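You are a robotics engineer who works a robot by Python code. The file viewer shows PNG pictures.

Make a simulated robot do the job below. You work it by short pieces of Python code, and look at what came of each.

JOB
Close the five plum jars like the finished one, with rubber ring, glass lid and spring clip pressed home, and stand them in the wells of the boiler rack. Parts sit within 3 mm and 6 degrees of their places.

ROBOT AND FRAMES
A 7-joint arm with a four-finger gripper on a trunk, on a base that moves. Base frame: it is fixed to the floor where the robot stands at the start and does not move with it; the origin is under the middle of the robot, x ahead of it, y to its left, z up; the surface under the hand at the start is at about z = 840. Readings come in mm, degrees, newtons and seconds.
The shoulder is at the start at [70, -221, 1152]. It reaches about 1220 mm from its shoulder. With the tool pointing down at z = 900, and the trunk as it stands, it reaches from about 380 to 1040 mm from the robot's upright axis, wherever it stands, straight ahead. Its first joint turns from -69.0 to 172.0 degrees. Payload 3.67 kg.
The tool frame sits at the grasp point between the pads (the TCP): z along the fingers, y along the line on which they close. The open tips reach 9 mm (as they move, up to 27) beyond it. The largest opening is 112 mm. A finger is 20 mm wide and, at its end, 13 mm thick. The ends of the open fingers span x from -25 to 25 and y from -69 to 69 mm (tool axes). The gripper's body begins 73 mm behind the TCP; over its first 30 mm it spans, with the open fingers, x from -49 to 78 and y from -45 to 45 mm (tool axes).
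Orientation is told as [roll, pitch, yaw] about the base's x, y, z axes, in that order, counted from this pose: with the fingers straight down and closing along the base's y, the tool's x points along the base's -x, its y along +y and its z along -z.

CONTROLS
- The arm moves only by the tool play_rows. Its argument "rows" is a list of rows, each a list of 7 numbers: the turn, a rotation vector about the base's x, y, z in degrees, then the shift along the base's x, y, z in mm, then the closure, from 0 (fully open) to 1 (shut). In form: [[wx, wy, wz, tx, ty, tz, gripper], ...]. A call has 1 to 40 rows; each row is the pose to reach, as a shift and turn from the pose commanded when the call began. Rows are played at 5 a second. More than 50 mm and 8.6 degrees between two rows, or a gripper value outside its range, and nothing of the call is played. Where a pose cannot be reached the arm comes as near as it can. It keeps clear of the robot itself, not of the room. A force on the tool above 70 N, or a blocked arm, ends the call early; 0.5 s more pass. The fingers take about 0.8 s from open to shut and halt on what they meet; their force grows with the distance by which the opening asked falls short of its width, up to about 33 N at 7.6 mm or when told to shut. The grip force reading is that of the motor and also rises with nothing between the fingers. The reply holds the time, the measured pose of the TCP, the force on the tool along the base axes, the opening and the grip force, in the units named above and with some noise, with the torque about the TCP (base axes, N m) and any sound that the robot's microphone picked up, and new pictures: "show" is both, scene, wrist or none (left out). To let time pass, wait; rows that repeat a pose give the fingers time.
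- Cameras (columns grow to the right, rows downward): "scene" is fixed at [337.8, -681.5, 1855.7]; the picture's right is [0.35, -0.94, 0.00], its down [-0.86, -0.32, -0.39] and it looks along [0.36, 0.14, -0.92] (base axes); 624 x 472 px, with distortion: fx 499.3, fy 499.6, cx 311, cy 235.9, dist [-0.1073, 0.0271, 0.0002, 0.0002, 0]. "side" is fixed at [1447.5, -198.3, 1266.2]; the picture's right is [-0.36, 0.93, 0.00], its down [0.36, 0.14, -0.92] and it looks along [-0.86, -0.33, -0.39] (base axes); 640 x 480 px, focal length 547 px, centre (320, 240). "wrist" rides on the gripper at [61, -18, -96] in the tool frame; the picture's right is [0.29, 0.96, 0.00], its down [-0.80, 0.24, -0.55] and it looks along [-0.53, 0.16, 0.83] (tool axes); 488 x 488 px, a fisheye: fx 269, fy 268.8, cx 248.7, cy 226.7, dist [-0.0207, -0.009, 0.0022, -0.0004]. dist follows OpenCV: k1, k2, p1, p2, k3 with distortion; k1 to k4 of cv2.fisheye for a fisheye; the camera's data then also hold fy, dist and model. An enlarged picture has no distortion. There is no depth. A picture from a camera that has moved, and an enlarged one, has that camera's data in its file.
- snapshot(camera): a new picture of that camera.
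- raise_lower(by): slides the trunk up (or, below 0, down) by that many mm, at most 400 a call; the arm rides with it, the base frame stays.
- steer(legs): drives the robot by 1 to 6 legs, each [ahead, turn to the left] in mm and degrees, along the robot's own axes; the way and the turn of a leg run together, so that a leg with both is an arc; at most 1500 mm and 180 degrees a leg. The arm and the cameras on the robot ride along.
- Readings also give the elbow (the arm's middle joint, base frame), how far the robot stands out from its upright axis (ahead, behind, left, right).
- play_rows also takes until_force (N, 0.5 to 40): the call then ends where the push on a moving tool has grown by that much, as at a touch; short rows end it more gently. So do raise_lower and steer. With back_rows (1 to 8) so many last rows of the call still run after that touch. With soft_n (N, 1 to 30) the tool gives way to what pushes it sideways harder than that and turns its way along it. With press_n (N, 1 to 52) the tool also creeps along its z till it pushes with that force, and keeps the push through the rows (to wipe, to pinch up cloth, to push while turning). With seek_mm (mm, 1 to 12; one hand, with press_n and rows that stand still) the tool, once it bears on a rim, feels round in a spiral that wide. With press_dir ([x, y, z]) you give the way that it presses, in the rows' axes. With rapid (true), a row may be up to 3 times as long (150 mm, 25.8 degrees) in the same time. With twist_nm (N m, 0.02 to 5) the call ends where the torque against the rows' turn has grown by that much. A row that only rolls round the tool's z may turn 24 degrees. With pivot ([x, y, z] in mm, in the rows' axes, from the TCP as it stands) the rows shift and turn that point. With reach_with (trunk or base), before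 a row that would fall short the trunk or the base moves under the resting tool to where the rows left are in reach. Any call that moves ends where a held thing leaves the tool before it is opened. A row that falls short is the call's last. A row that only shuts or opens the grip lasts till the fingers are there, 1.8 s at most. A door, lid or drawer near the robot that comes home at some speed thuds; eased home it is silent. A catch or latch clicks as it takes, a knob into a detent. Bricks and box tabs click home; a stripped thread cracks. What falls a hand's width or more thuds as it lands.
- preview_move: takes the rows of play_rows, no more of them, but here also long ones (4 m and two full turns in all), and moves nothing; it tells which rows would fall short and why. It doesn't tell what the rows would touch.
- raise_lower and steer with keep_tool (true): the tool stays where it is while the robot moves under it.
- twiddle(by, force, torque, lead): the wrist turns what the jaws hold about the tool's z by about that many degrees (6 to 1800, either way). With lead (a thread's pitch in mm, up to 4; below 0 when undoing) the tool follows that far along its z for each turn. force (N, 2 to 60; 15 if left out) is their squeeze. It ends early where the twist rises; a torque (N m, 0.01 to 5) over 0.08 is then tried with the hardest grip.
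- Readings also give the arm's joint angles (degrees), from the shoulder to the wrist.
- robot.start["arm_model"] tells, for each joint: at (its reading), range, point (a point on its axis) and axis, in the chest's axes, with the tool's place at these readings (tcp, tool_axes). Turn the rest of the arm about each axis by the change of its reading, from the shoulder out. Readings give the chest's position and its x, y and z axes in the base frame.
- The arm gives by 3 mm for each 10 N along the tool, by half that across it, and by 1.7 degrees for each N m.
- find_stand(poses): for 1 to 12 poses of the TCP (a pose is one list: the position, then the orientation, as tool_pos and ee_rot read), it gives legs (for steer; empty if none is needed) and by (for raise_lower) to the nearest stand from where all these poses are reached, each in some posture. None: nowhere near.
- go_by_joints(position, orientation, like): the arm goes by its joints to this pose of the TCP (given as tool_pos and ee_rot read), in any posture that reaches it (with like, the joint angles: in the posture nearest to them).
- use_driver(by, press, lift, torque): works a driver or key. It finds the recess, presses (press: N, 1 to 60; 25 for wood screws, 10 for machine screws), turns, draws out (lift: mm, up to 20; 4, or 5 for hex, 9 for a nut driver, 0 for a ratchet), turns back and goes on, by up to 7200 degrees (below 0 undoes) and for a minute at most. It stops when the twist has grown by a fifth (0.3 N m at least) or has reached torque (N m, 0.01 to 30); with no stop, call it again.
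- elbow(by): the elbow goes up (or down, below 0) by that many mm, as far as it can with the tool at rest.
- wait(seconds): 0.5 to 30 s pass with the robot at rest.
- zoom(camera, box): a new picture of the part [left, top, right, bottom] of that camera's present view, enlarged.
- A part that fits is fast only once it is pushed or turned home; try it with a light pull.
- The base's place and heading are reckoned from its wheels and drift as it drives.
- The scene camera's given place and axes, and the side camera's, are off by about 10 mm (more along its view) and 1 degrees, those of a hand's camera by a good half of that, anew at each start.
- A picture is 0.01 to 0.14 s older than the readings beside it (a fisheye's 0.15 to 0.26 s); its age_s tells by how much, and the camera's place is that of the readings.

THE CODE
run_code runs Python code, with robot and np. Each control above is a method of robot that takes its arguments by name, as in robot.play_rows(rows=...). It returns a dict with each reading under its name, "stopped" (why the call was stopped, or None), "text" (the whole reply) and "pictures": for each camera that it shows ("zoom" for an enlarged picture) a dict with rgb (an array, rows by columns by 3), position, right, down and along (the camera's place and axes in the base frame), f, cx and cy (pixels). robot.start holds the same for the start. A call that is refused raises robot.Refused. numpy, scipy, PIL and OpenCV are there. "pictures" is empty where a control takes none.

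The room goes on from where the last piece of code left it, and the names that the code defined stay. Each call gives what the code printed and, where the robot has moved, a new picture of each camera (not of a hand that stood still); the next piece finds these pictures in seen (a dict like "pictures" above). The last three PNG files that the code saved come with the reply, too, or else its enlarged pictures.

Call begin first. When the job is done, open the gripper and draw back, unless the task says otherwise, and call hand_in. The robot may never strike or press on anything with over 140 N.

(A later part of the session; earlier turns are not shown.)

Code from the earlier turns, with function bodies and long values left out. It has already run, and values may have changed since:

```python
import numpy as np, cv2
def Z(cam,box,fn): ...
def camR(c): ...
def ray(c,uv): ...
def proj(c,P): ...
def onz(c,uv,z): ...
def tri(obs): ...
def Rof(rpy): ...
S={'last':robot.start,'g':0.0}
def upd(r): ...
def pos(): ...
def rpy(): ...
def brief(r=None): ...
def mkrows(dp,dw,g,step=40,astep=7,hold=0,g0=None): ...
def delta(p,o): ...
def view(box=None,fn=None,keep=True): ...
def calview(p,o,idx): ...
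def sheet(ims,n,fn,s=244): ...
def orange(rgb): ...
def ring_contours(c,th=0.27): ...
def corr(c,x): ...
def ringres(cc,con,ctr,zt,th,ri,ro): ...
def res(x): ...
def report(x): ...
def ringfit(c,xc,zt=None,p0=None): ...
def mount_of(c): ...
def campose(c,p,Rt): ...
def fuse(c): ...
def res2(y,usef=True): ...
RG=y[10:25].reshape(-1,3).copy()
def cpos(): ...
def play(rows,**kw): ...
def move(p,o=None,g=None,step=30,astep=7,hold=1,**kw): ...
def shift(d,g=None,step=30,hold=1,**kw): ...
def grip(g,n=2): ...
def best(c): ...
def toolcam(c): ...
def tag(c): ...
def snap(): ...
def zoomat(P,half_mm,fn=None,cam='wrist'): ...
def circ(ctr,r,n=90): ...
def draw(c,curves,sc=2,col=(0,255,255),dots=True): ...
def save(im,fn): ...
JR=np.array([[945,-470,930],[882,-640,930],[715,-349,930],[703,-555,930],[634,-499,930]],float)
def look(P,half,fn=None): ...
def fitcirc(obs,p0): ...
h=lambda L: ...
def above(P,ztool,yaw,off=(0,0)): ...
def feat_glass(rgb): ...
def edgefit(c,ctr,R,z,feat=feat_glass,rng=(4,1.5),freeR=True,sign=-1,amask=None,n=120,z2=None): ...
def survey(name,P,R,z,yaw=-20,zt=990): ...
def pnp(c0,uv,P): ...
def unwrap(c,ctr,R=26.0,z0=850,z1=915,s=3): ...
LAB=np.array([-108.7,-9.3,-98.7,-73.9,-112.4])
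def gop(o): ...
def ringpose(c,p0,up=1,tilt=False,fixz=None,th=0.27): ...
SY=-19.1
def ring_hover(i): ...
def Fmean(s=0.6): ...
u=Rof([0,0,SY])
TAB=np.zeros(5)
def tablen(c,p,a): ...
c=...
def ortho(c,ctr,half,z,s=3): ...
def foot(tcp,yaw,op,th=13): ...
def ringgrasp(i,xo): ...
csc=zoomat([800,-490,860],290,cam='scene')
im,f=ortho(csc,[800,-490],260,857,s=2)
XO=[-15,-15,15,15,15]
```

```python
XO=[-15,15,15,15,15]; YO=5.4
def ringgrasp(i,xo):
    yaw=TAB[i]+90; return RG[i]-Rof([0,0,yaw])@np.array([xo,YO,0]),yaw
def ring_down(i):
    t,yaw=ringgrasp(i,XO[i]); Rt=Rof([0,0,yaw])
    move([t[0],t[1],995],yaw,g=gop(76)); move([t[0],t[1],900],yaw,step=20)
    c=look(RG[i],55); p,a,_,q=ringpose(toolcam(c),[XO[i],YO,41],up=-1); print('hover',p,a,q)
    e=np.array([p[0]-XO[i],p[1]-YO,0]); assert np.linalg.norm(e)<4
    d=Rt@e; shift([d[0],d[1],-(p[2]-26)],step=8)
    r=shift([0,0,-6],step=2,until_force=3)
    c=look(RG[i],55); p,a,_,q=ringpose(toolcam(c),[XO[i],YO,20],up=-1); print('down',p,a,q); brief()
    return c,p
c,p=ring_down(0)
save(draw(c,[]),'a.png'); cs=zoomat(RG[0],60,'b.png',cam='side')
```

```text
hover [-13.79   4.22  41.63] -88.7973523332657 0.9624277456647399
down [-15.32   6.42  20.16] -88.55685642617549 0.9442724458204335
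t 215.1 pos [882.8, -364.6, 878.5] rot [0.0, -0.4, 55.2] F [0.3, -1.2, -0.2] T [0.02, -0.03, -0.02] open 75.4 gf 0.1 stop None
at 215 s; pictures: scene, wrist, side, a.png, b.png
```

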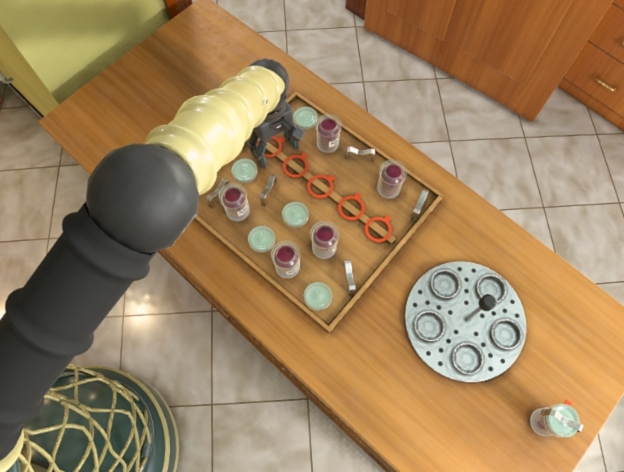

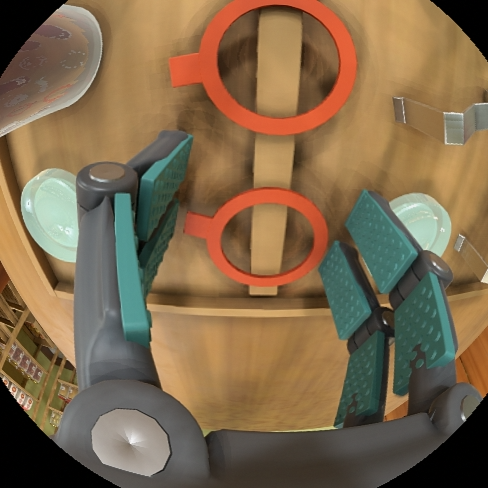

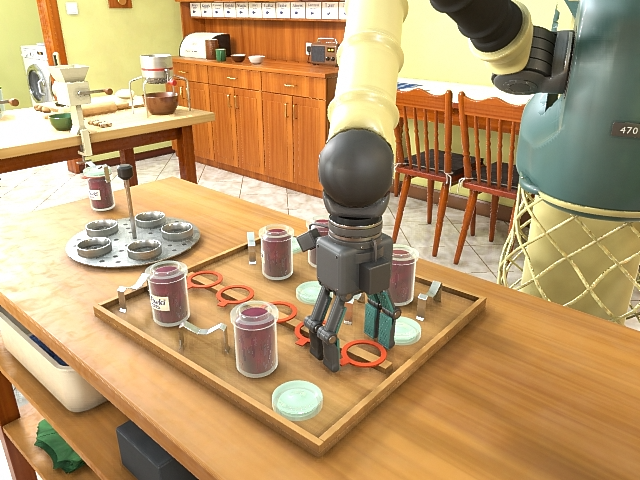

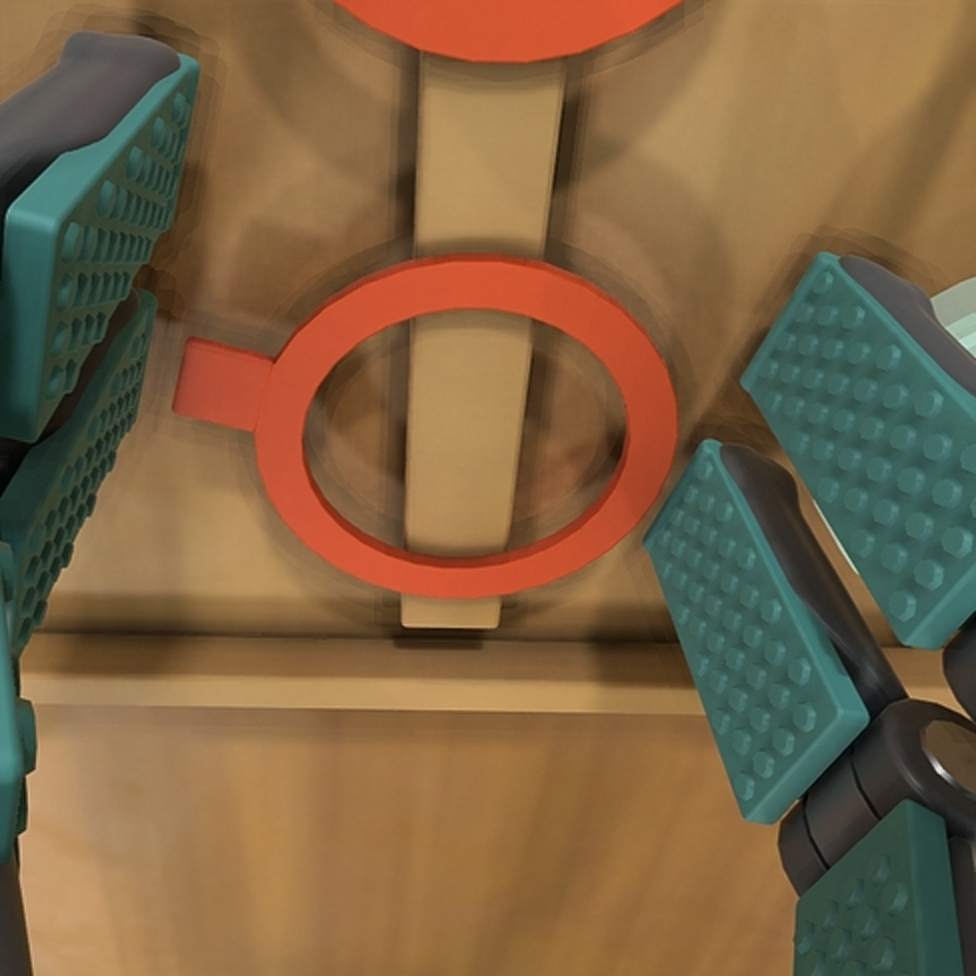

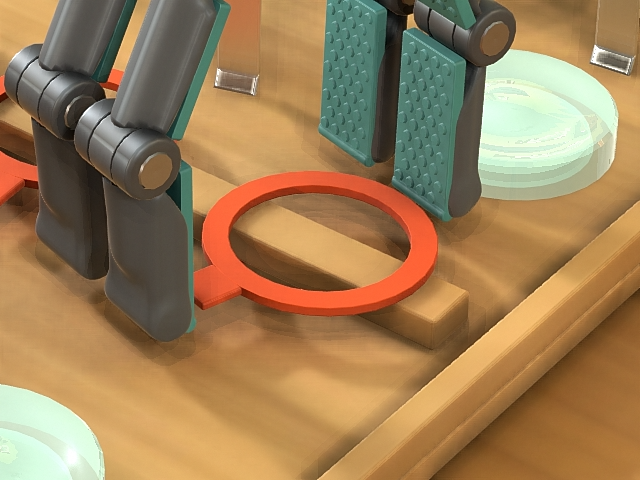

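```python
for nm,u,v in (('pad x-5',(705,441),(392,183)),('pad x-25',(643,544),(447,221)),('tab corner',(173,408),(201,303)),('strip corner',(403,626),(432,321)),('strip corner2',(499,628),(468,292))):
    P,e=tri([(c,h(u)),(cs,v)]); print(nm,P,e,(P-pos())@S['cR'])
print(ringpose(c,RG[0]),ringpose(cs,RG[0],fixz=859.5))
```

```text
pad x-5 [ 854.41 -339.35  857.66] [0.34 0.34] [-4.44 37.71 20.88]
pad x-25 [ 865.52 -322.28  857.43] [0.46 0.46] [-24.8   38.34  21.18]
tab corner [ 921.3  -367.43  858.95] [0.01 0.01] [-19.59 -33.24  19.6 ]
strip corner [ 905.49 -315.49  856.76] [0.22 0.22] [-53.19   9.4   21.93]
strip corner2 [ 890.87 -310.35  856.61] [0.12 0.12] [-49.07  24.34  22.08]
(array([ 886.35, -348.74,  858.65]), np.float64(-36.31726987065508), array([0., 0.]), np.float64(0.9470404984423676)) (array([ 885.7 , -348.83,  859.5 ]), np.float64(-30.680183837450826), array([0., 0.]), np.float64(0.6925465838509317))
at 215 s; pictures: none, as the robot has not moved
```

```python
r=shift([0,0,-3.5],step=1,until_force=3); brief()
c=look(RG[0],55); print(ringpose(toolcam(c),[XO[0],YO,17],up=-1))
r=play([[0,0,0,0,0,0,gop(o)] for o in (72,69,66,65,65,65)]); brief()
c=look(RG[0],55); print(ringpose(toolcam(c),[XO[0],YO,17],up=-1,tilt=True))
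shift([0,0,20],step=5); c=look(RG[0]+[0,0,20],55); brief(); print(ringpose(toolcam(c),[XO[0],YO,17],up=-1,tilt=True))
save(draw(c,[]),'a.png'); cs=zoomat(RG[0]+[0,0,20],60,'b.png',cam='side')
```

```text
t 216.3 pos [884.2, -365.0, 876.6] rot [0.0, -0.4, 55.2] F [-0.8, 0.9, -0.3] T [-0.01, 0.02, 0.01] open 75.4 gf 0.0 stop None
(array([-15.56,   6.92,  17.37]), np.float64(-88.56352333804189), array([0., 0.]), np.float64(0.9400630914826499))
t 218.2 pos [884.4, -364.9, 876.7] rot [-0.2, -0.3, 55.3] F [0.8, -1.6, 1.7] T [0.08, 0.01, -0.04] open 68.6 gf 14.8 stop None
(array([-15.7 ,   5.36,  16.93]), np.float64(-88.7831053723158), array([-0.23,  0.04]), np.float64(0.9555555555555556))
t 220.4 pos [882.5, -365.0, 894.7] rot [-0.2, -0.2, 55.3] F [0.0, 0.0, -0.4] T [0.0, 0.0, 0.01] open 68.6 gf 15.3 stop None
(array([-15.64,   5.31,  16.83]), np.float64(-88.65529131606708), array([-0.38,  0.12]), np.float64(0.89937106918239))
at 220 s; pictures: scene, wrist, side, a.png, b.png
```

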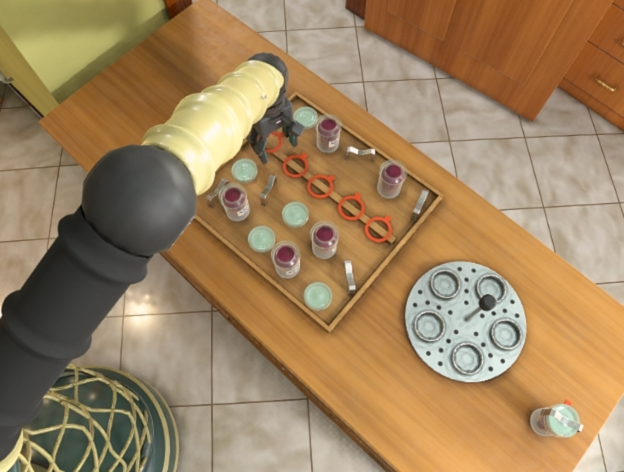

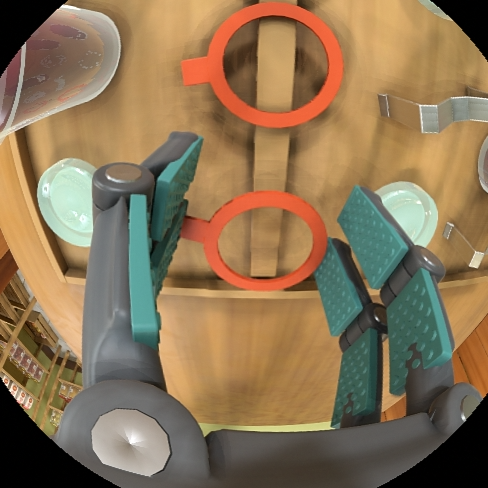

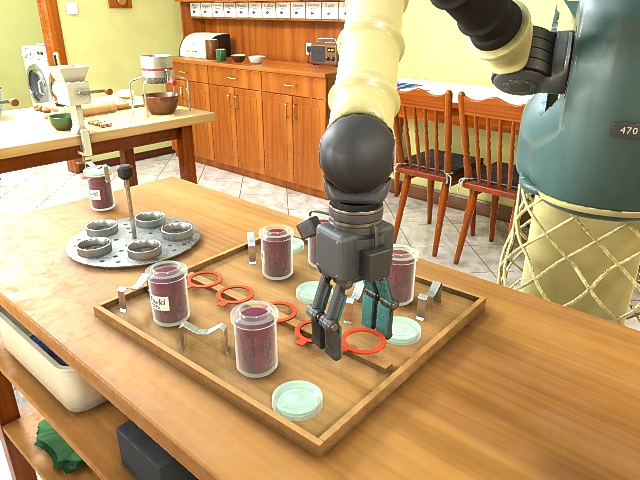

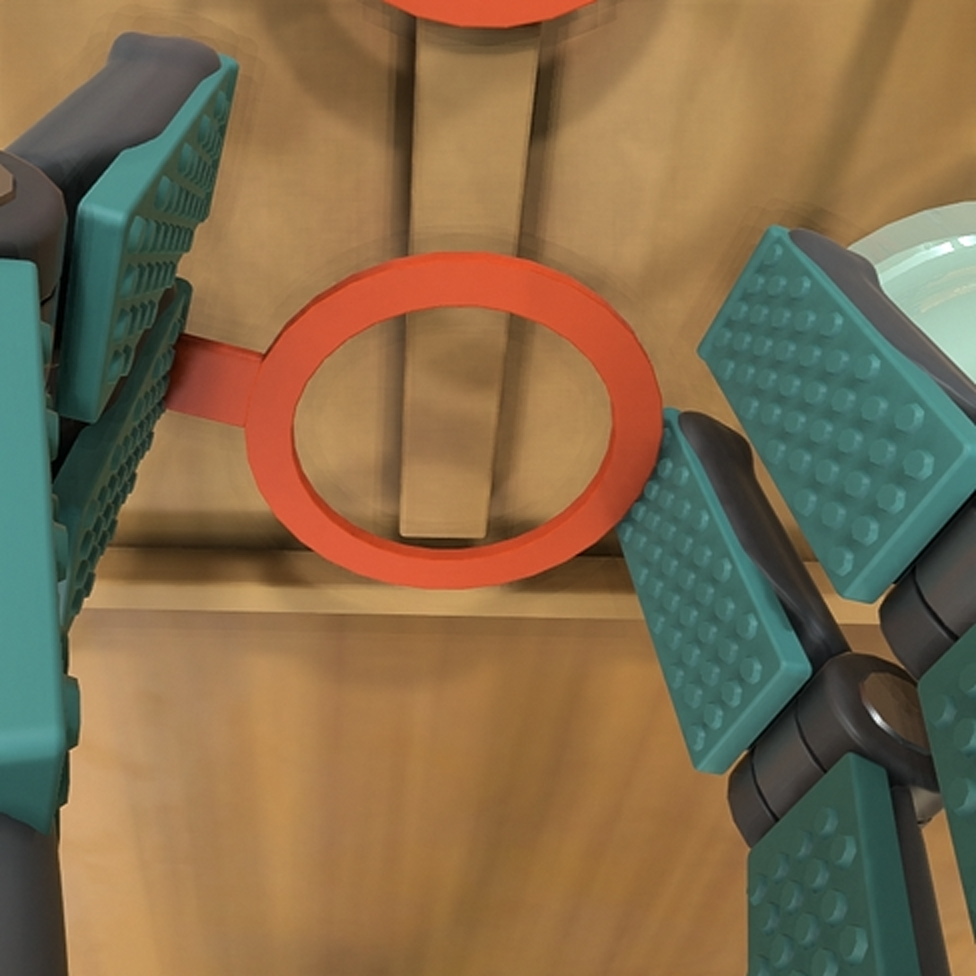

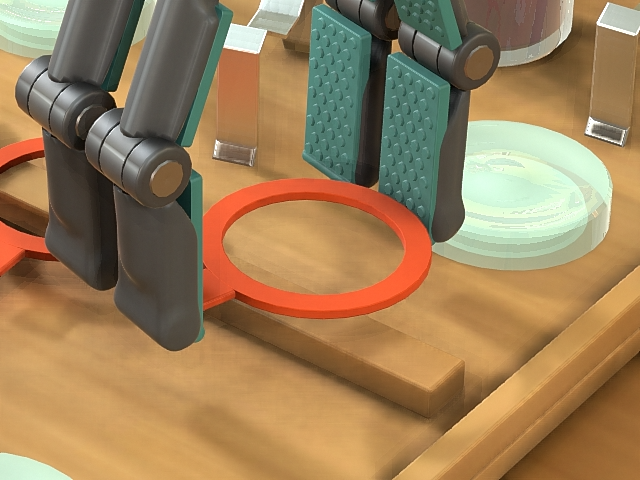

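```python
def heldring(xo):
    c=look(cpos()+S['cR']@np.array([xo,YO,17]),52); p,a,t,q=ringpose(toolcam(c),[xo,YO,17],up=-1,tilt=True); print('held',p,round(a,1),t,round(q,2)); return p,a
def jarfit(c,j,R=28.85,z=926):
    az=np.arctan2(*(c['position']-JR[j])[[1,0]]); far=np.linalg.norm((c['position']-JR[j])[:2])>29
    ctr,_,ql,n=edgefit(c,JR[j],R,z,rng=(3,1.2),freeR=False,amask=(lambda a:np.cos(np.radians(a)-az)<0.3) if far else None)
    return np.r_[ctr,z],ql
def ring_over(j,xo):
    p=cpos(); move([p[0],p[1],985],step=20)
    hp,ha=heldring(xo); yaw=(LAB[j]-180+ha+180)%360-180; Rt=Rof([0,0,yaw])
    t=JR[j]-Rt@np.array([hp[0],hp[1],0])
    # look at the jar from nearly above, same heading
    move(above(JR[j],990,yaw),yaw); c=look(JR[j],45); pj,ql=jarfit(c,j); print('jar top view',pj,pj-JR[j],ql)
    if ql>0.8: JR[j]=0.5*(JR[j]+pj)
    t=JR[j]-Rt@np.array([hp[0],hp[1],0])
    move([t[0],t[1],990],yaw); move([t[0],t[1],926+17+22],yaw,step=15)
    c=look(JR[j]+[0,0,10],52); pj,ql=jarfit(c,j); pr=ringpose(c,JR[j]+[0,0,22]); print('jar',pj,ql,'ring',pr)
    return c,hp,yaw,pj,pr
c,hp,yaw,pj,pr=ring_over(2,XO[0])
save(draw(c,[circ(pj,28.85),circ(pj+[0,0,6.5],19.5),circ(pj,21.4)]),'a.png'); cs=zoomat(JR[2]+[0,0,5],55,'b.png',cam='side')
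```

```text
held [-15.8    5.4   17.01] -88.7 [-0.24 -0.06] 0.95
jar top view [ 714.94 -347.56  926.  ] [ 0.47 -0.89  0.  ] 1.0
jar [ 714.26 -346.24  926.  ] 0.5606060606060606 ring (array([ 715.52, -346.4 ,  949.27]), np.float64(-99.03304099633425), array([0., 0.]), np.float64(0.8880407124681934))
at 228 s; pictures: scene, wrist, side, a.png, b.png
```

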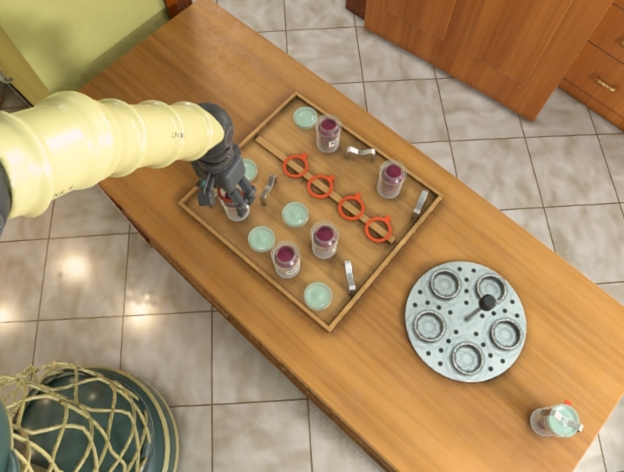

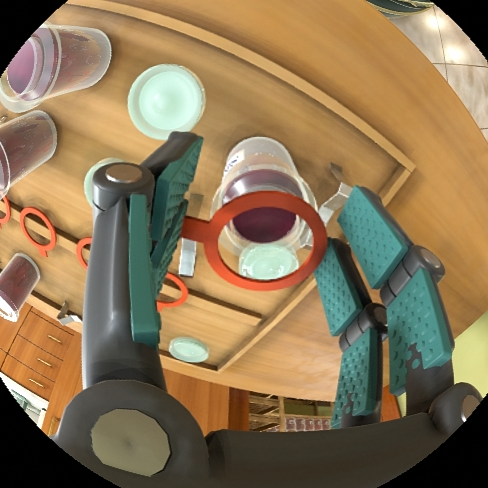

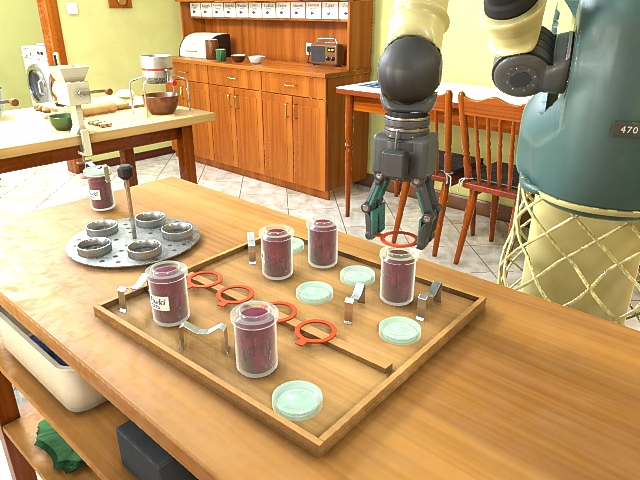

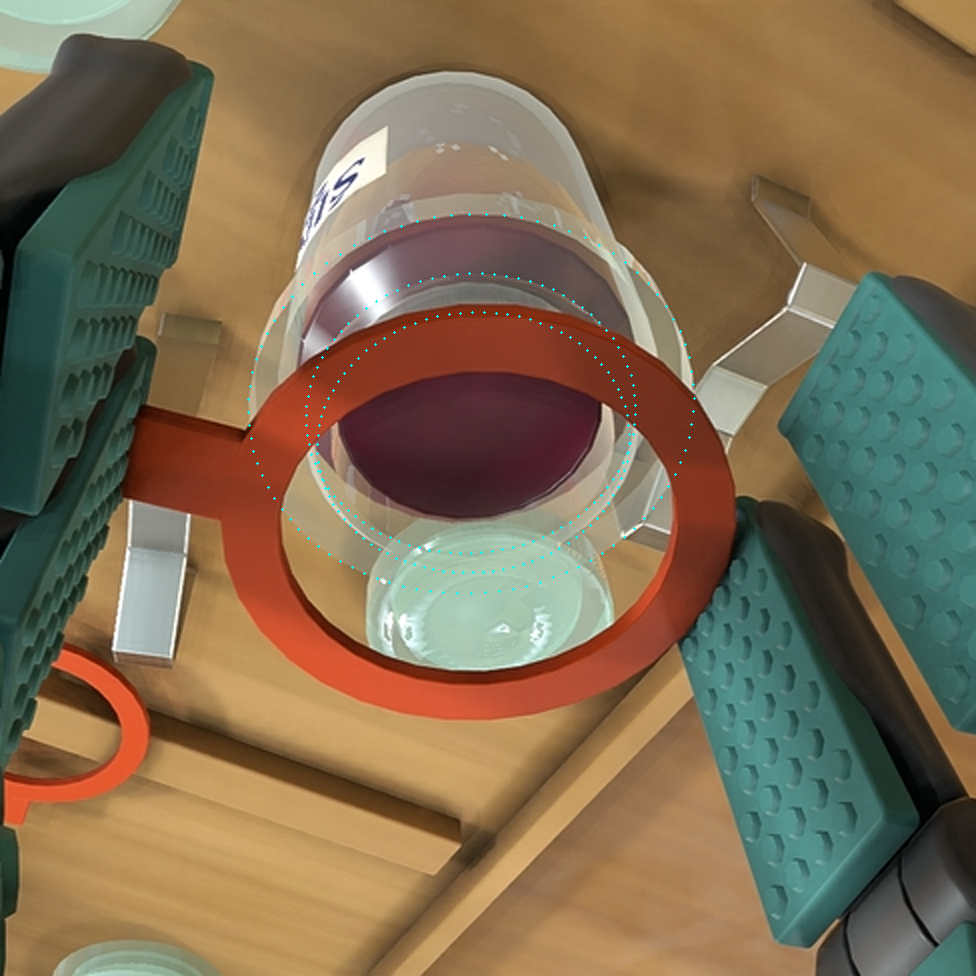

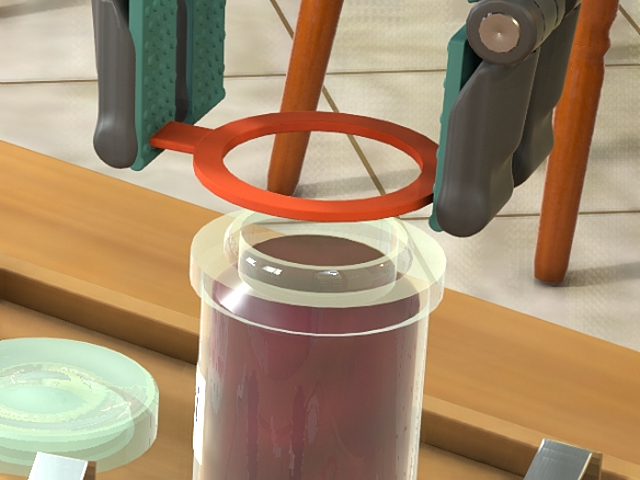

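```python
d=pj-pr[0]; shift([d[0]*0.8,d[1],-9],step=5)
r=shift([0,0,-6],step=1.5,until_force=2.5); brief()
c=look(JR[2]+[0,0,5],45); pj,ql=jarfit(c,2); pr=ringpose(c,JR[2]+[0,0,8],tilt=True); print('jar',pj,ql,'ring',pr)
save(draw(c,[]),'a.png'); cs=zoomat(JR[2]+[0,0,5],50,'b.png',cam='side')
```

```text
t 229.6 pos [697.8, -349.8, 950.5] rot [0.1, -0.1, -7.4] F [-0.6, -0.4, 0.3] T [-0.06, 0.02, -0.04] open 68.6 gf 14.8 stop None
jar [ 712.15 -346.62  926.  ] 0.323943661971831 ring (array([ 713.72, -346.1 ,  933.31]), np.float64(-98.70792132143268), array([ 0.33, -0.22]), np.float64(0.7289293849658315))
at 230 s; pictures: scene, wrist, side, a.png, b.png
```

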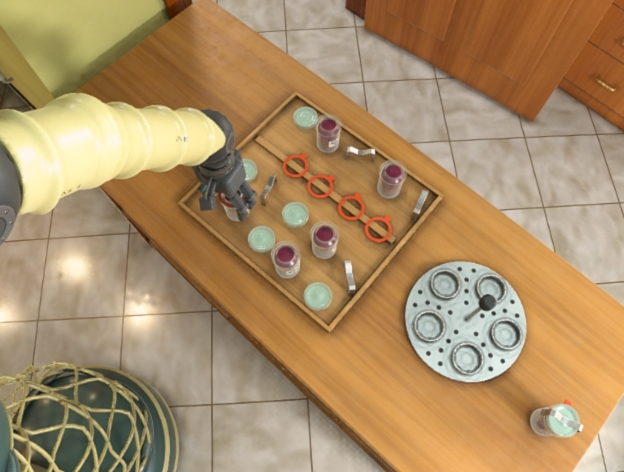

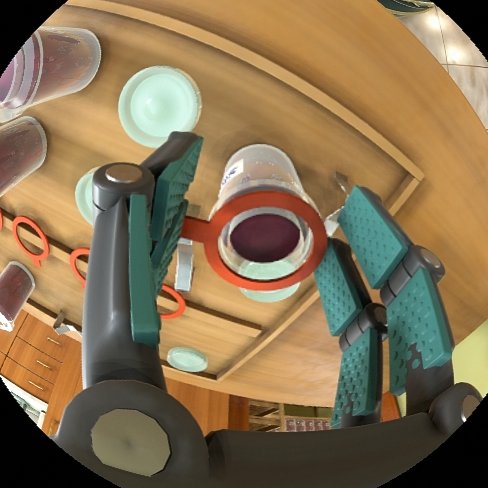

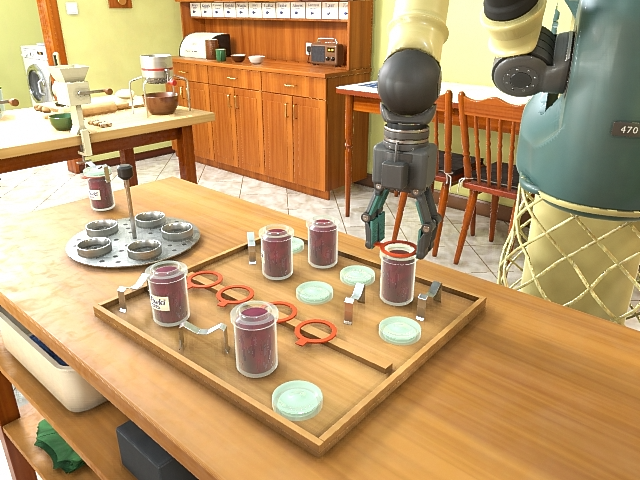

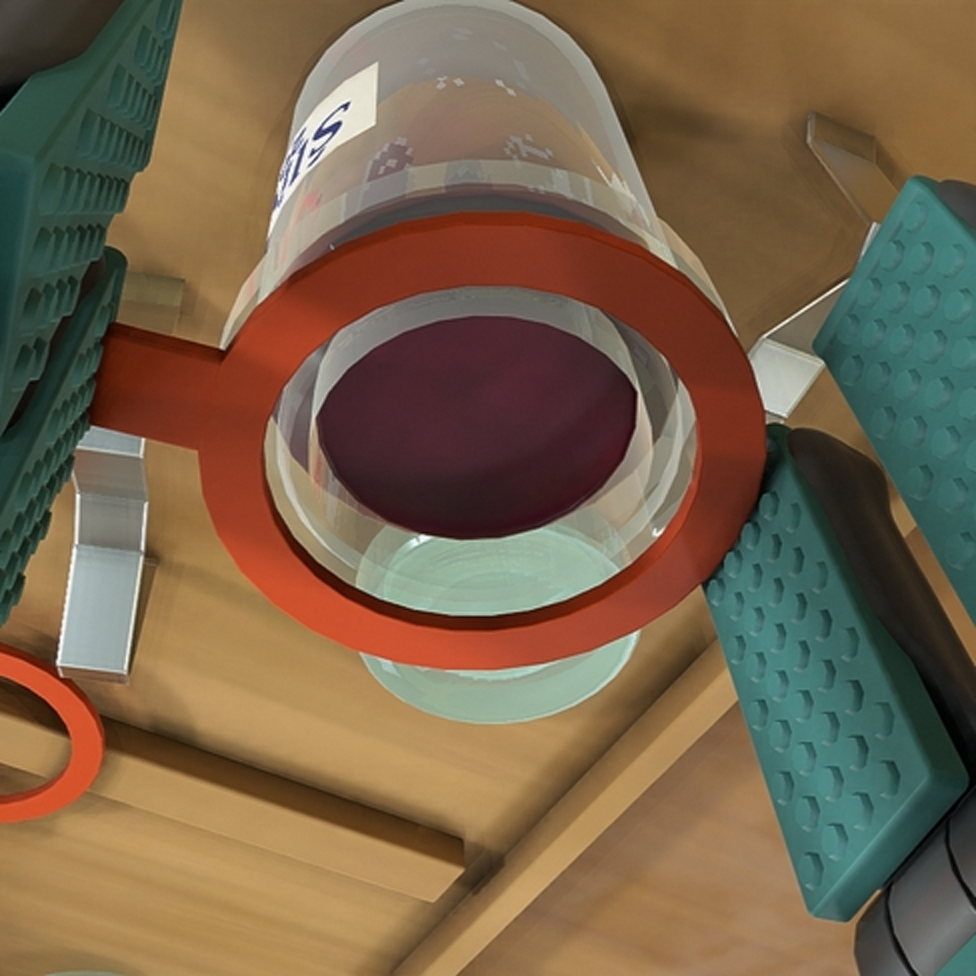

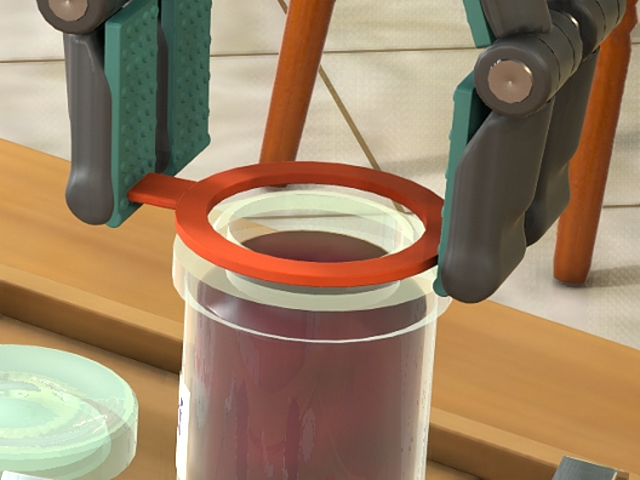

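```python
r=shift([0,0,-7],step=0.7,until_force=2.5); brief()
c=look(JR[2]+[0,0,5],45); pr=ringpose(c,JR[2]+[0,0,4],tilt=True); print('ring',pr); brief()
save(draw(c,[]),'a.png'); cs=zoomat(JR[2]+[0,0,5],50,'b.png',cam='side')
```

```text
STOPPED: stopped in row 5: the force on the tool changed by as much as was asked; the commanded pose now lies on the row's line, as far along as the tool got
t 231.6 pos [697.9, -349.7, 948.2] rot [0.2, -0.1, -7.4] F [-0.5, 1.1, 1.5] T [0.05, -0.01, 0.0] open 68.6 gf 14.6 stop stopped in row 5: the force on the tool changed by as much as was asked; the commanded pose now lies on the row's line, as far along as the tool got
ring (array([ 713.53, -346.56,  931.69]), np.float64(-98.81229891654156), array([ 0.24, -0.41]), np.float64(0.747072599531616))
t 232.1 pos [696.3, -350.0, 948.3] rot [0.4, -0.2, -7.5] F [0.0, 0.6, 3.0] T [0.11, -0.1, -0.02] open 68.6 gf 15.0 stop None
at 232 s; pictures: scene, wrist, side, a.png, b.png
```

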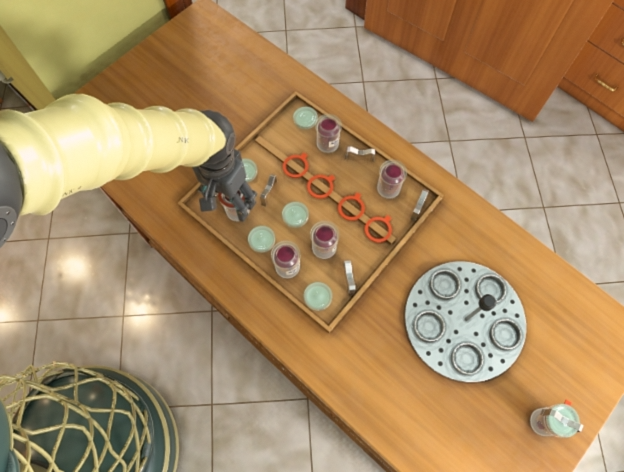

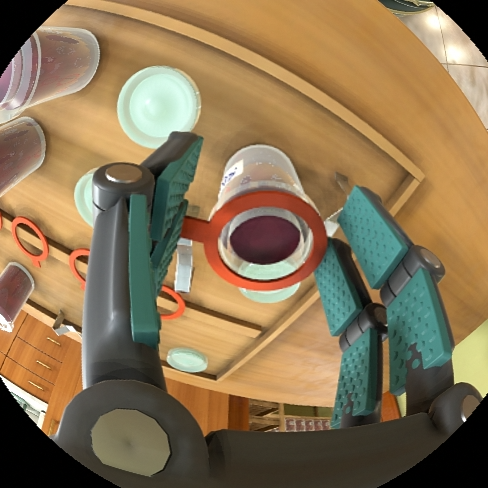

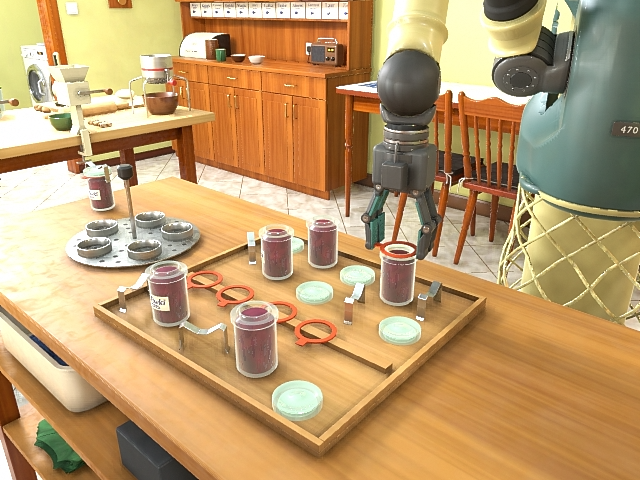

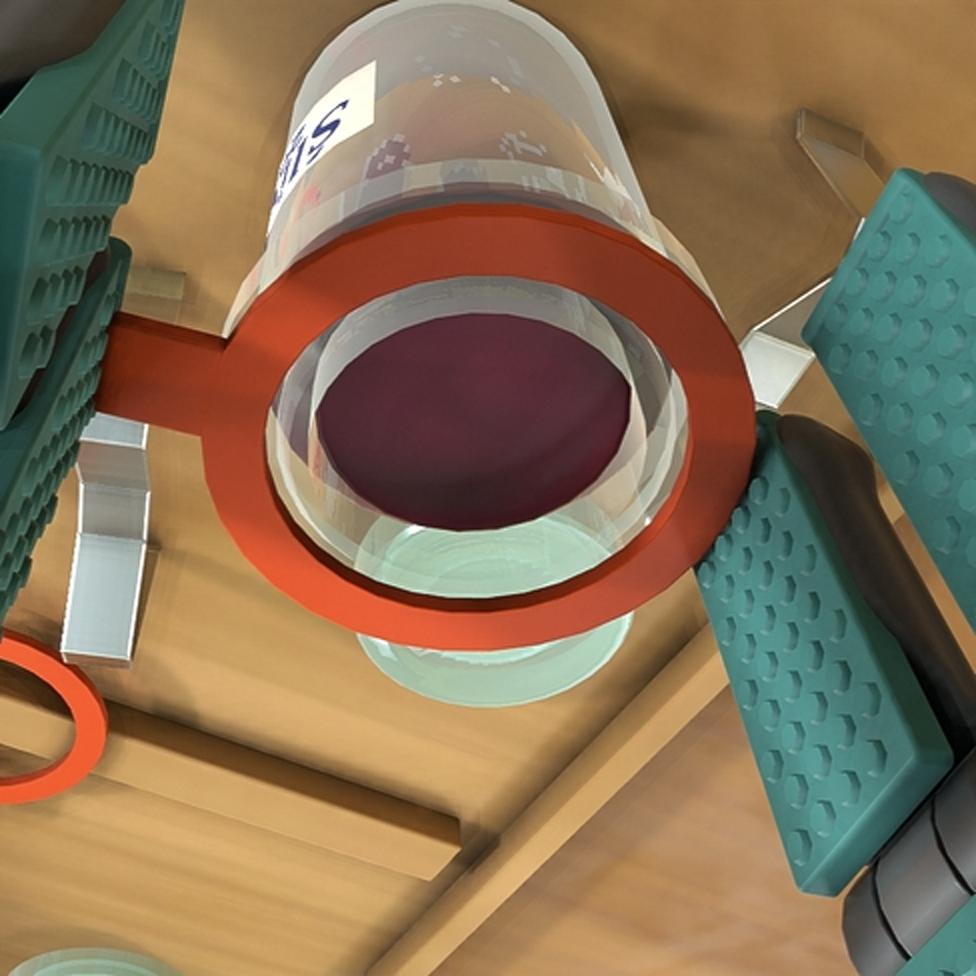

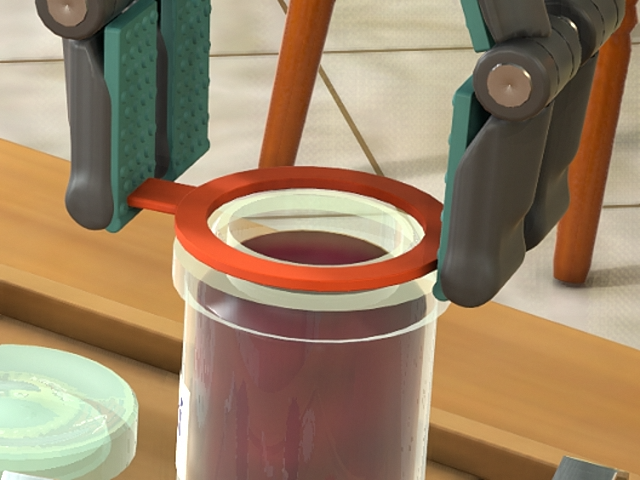

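```python
r=play([[0,0,0,0,0,0,gop(o)] for o in (70,74,78,78)]); brief()
shift([0,0,25],step=8)
c=look(JR[2]+[0,0,2],45); pr=ringpose(c,JR[2]+[0,0,2],tilt=True); print('ring',pr); brief()
save(draw(c,[]),'a.png'); cs=zoomat(JR[2]+[0,0,0],45,'b.png',cam='side')
```

```text
t 233.2 pos [697.9, -349.9, 947.8] rot [-0.2, 0.0, -7.4] F [0.3, 0.4, 0.0] T [0.02, -0.01, 0.02] open 77.2 gf 0.0 stop None
ring (array([ 713.75, -347.39,  928.17]), np.float64(-98.48442137936279), array([0.19, 0.17]), np.float64(0.756578947368421))
t 234.9 pos [698.5, -351.5, 973.5] rot [-0.2, 0.1, -7.4] F [-0.5, -0.7, -0.3] T [0.01, 0.01, 0.01] open 77.2 gf 0.1 stop None
at 235 s; pictures: scene, wrist, side, a.png, b.png
```

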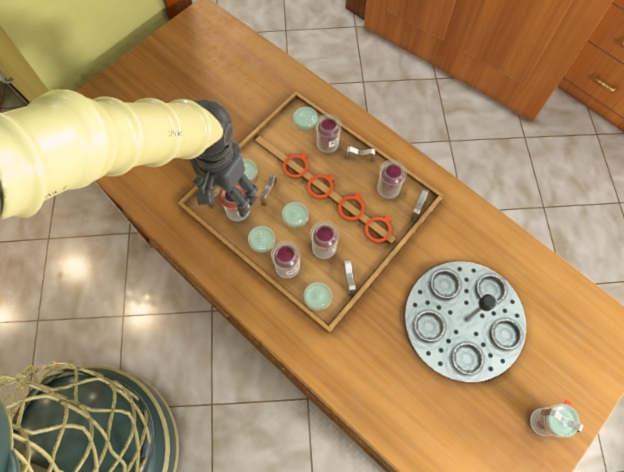

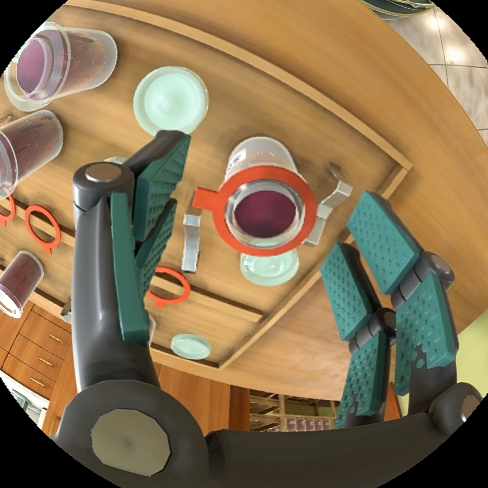

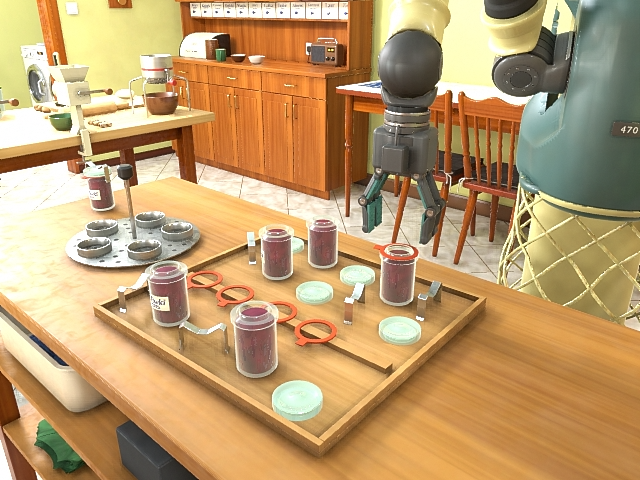

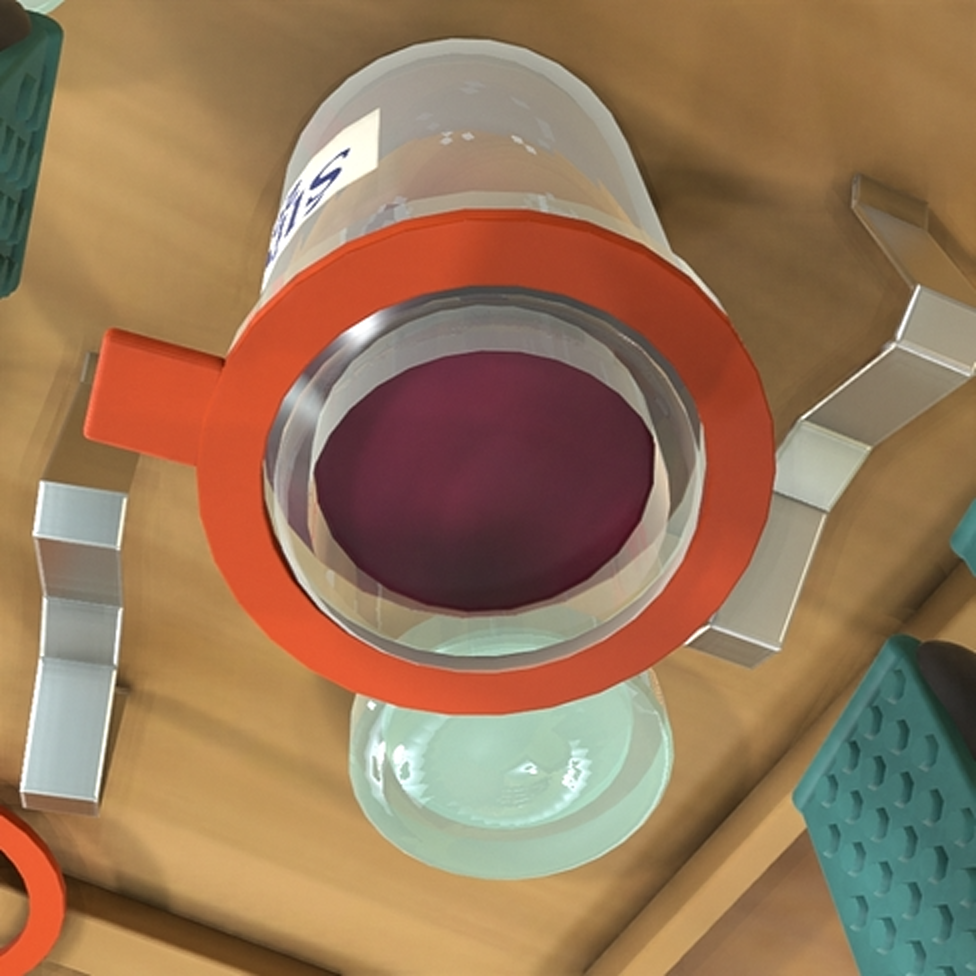

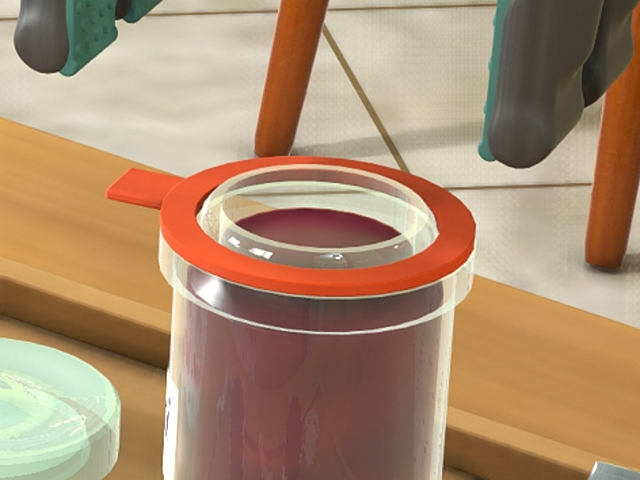

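```python
def ring_pick(i):
    p=cpos()
    if p[2]<990: move([p[0],p[1],995])
    t,yaw=ringgrasp(i,XO[i]); Rt=Rof([0,0,yaw])
    move([t[0],t[1],995],yaw,g=gop(76)); 
    r=move([t[0],t[1],950],yaw,step=20); r=move([t[0],t[1],897],yaw,step=10,until_force=5); assert not r['stopped']
    c=look(RG[i],55); p,a,_,q=ringpose(toolcam(c),[XO[i],YO,38],up=-1); print('hover',p,round(a,1),round(q,2))
    e=np.array([p[0]-XO[i],p[1]-YO,0]); assert np.linalg.norm(e)<4
    d=Rt@e; shift([d[0],d[1],-(p[2]-27)],step=8)
    r=shift([0,0,-9.5],step=2,until_force=3); assert not r['stopped']
    c=look(RG[i],55); p,a,_,q=ringpose(toolcam(c),[XO[i],YO,17],up=-1); print('down',p,round(a,1),round(q,2))
    if abs(p[2]-17.5)>0.7 or abs(p[1]-YO)>1.3:
        shift(Rt@np.array([0,p[1]-YO,p[2]-17.5]))
    play([[0,0,0,0,0,0,gop(o)] for o in (72,69,66,65,65,65)]); brief()
    assert S['last']['grip_force']>8
    r=shift([0,0,20],step=5); assert not r['stopped']
ring_pick(1)
c,hp,yaw,pj,pr=ring_over(0,XO[1])
save(draw(c,[circ(pj,28.85),circ(pj,21.4)]),'a.png'); cs=zoomat(JR[0]+[0,0,5],55,'b.png',cam='side')
```

```text
hover [15.32  4.99 38.02] -89.3 0.95
down [14.75  5.19 17.99] -89.2 0.94
t 247.8 pos [869.1, -410.9, 876.6] rot [0.1, 0.0, 77.2] F [0.4, -1.9, 2.4] T [-0.02, -0.03, -0.02] open 69.0 gf 14.7 stop None
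held [14.56  5.28 18.39] -89.2 [0.08 0.5 ] 0.88
jar top view [ 948.05 -469.81  926.  ] [-0.71  0.37  0.  ] 1.0
jar [ 948.07 -469.9   926.  ] 0.6212121212121212 ring (array([ 948.27, -470.82,  947.12]), np.float64(-108.19512498275934), array([0., 0.]), np.float64(0.8672086720867209))
at 257 s; pictures: scene, wrist, side, a.png, b.png
```

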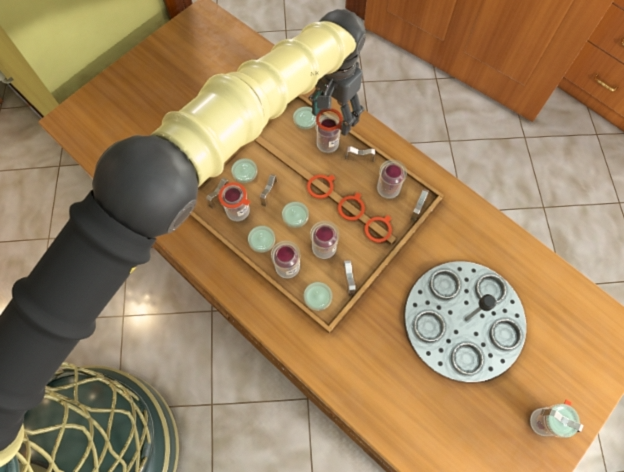

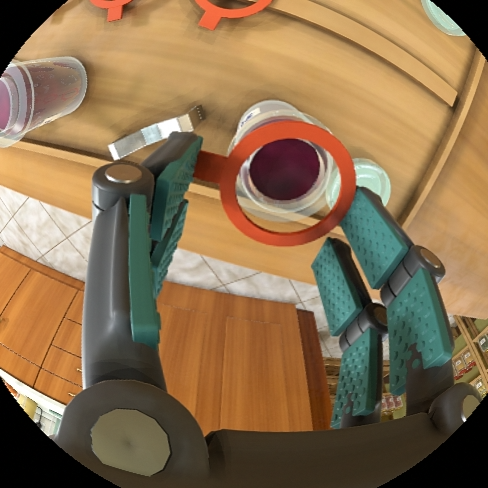

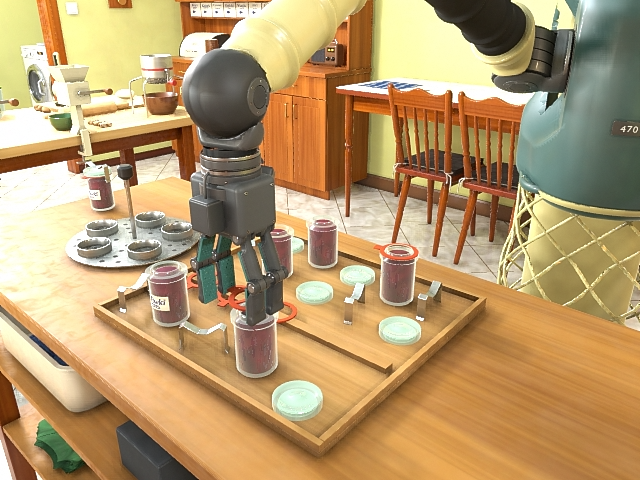

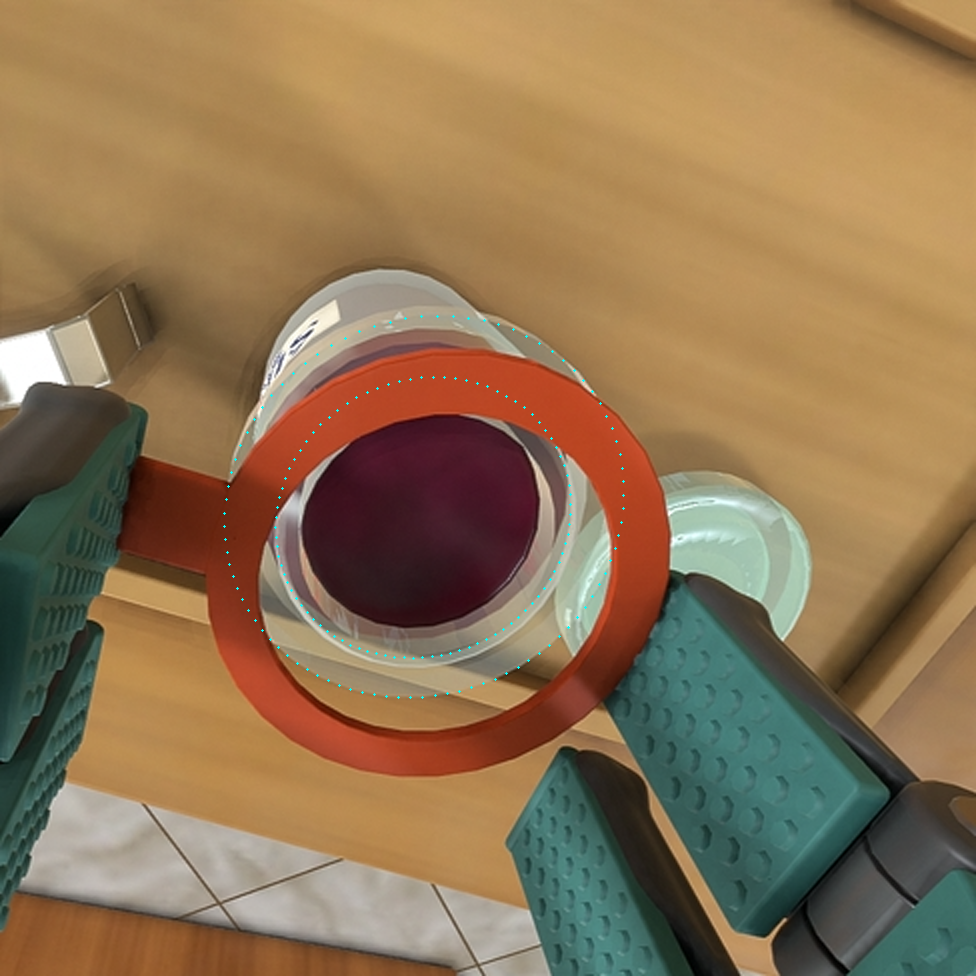

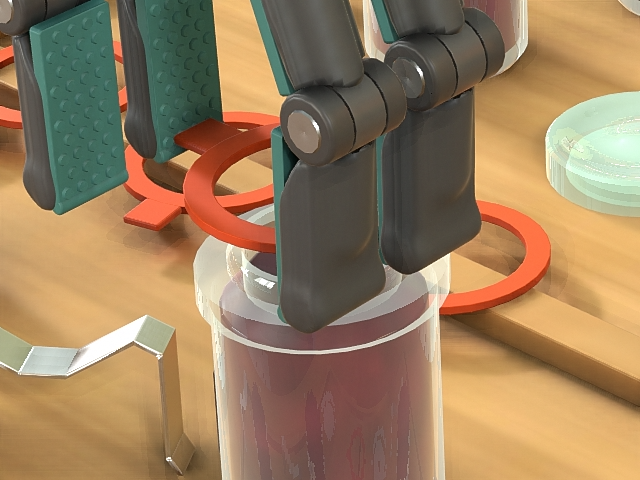

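```python
def ring_set(j,pj,pr):
    d=pj-pr[0]; assert np.linalg.norm(d[:2])<3
    shift([d[0]*0.9,d[1]*0.9,-(pr[0][2]-939)],step=5)
    r=shift([0,0,-10.5],step=0.8,until_force=2.5)
    c1=look(JR[j]+[0,0,5],45); p=ringpose(c1,JR[j]+[0,0,5],tilt=True); print('at touch',p); brief()
    if p[0][2]>933.2 or abs(p[2]).max()>3: save(draw(c1,[]),'a.png'); raise Exception('ring high')
    play([[0,0,0,0,0,0,gop(o)] for o in (70,74,78,78)])
    shift([0,0,25],step=8)
    c=look(JR[j]+[0,0,2],45); p=ringpose(c,JR[j]+[0,0,2],tilt=True); print('seated',p,'label',LAB[j])
    cs=zoomat(JR[j],45,cam='side'); sheet([c1['rgb'],c['rgb'],cs['rgb']],3,f'r{j}.png',400)
ring_set(0,pj,pr)
```

```text
at touch (array([ 948.34, -469.03,  928.74]), np.float64(-108.36029706035951), array([-0.42,  0.12]), np.float64(0.7536585365853659))
t 261.9 pos [961.3, -477.9, 947.8] rot [0.0, 0.2, -17.9] F [0.5, 0.1, 0.2] T [0.0, 0.0, -0.04] open 69.0 gf 15.0 stop None
seated (array([ 948.89, -468.25,  928.41]), np.float64(-108.6195232431597), array([-0.99,  0.23]), np.float64(0.7711111111111111)) label -108.7
at 265 s; pictures: scene, wrist, side, r0.png
```

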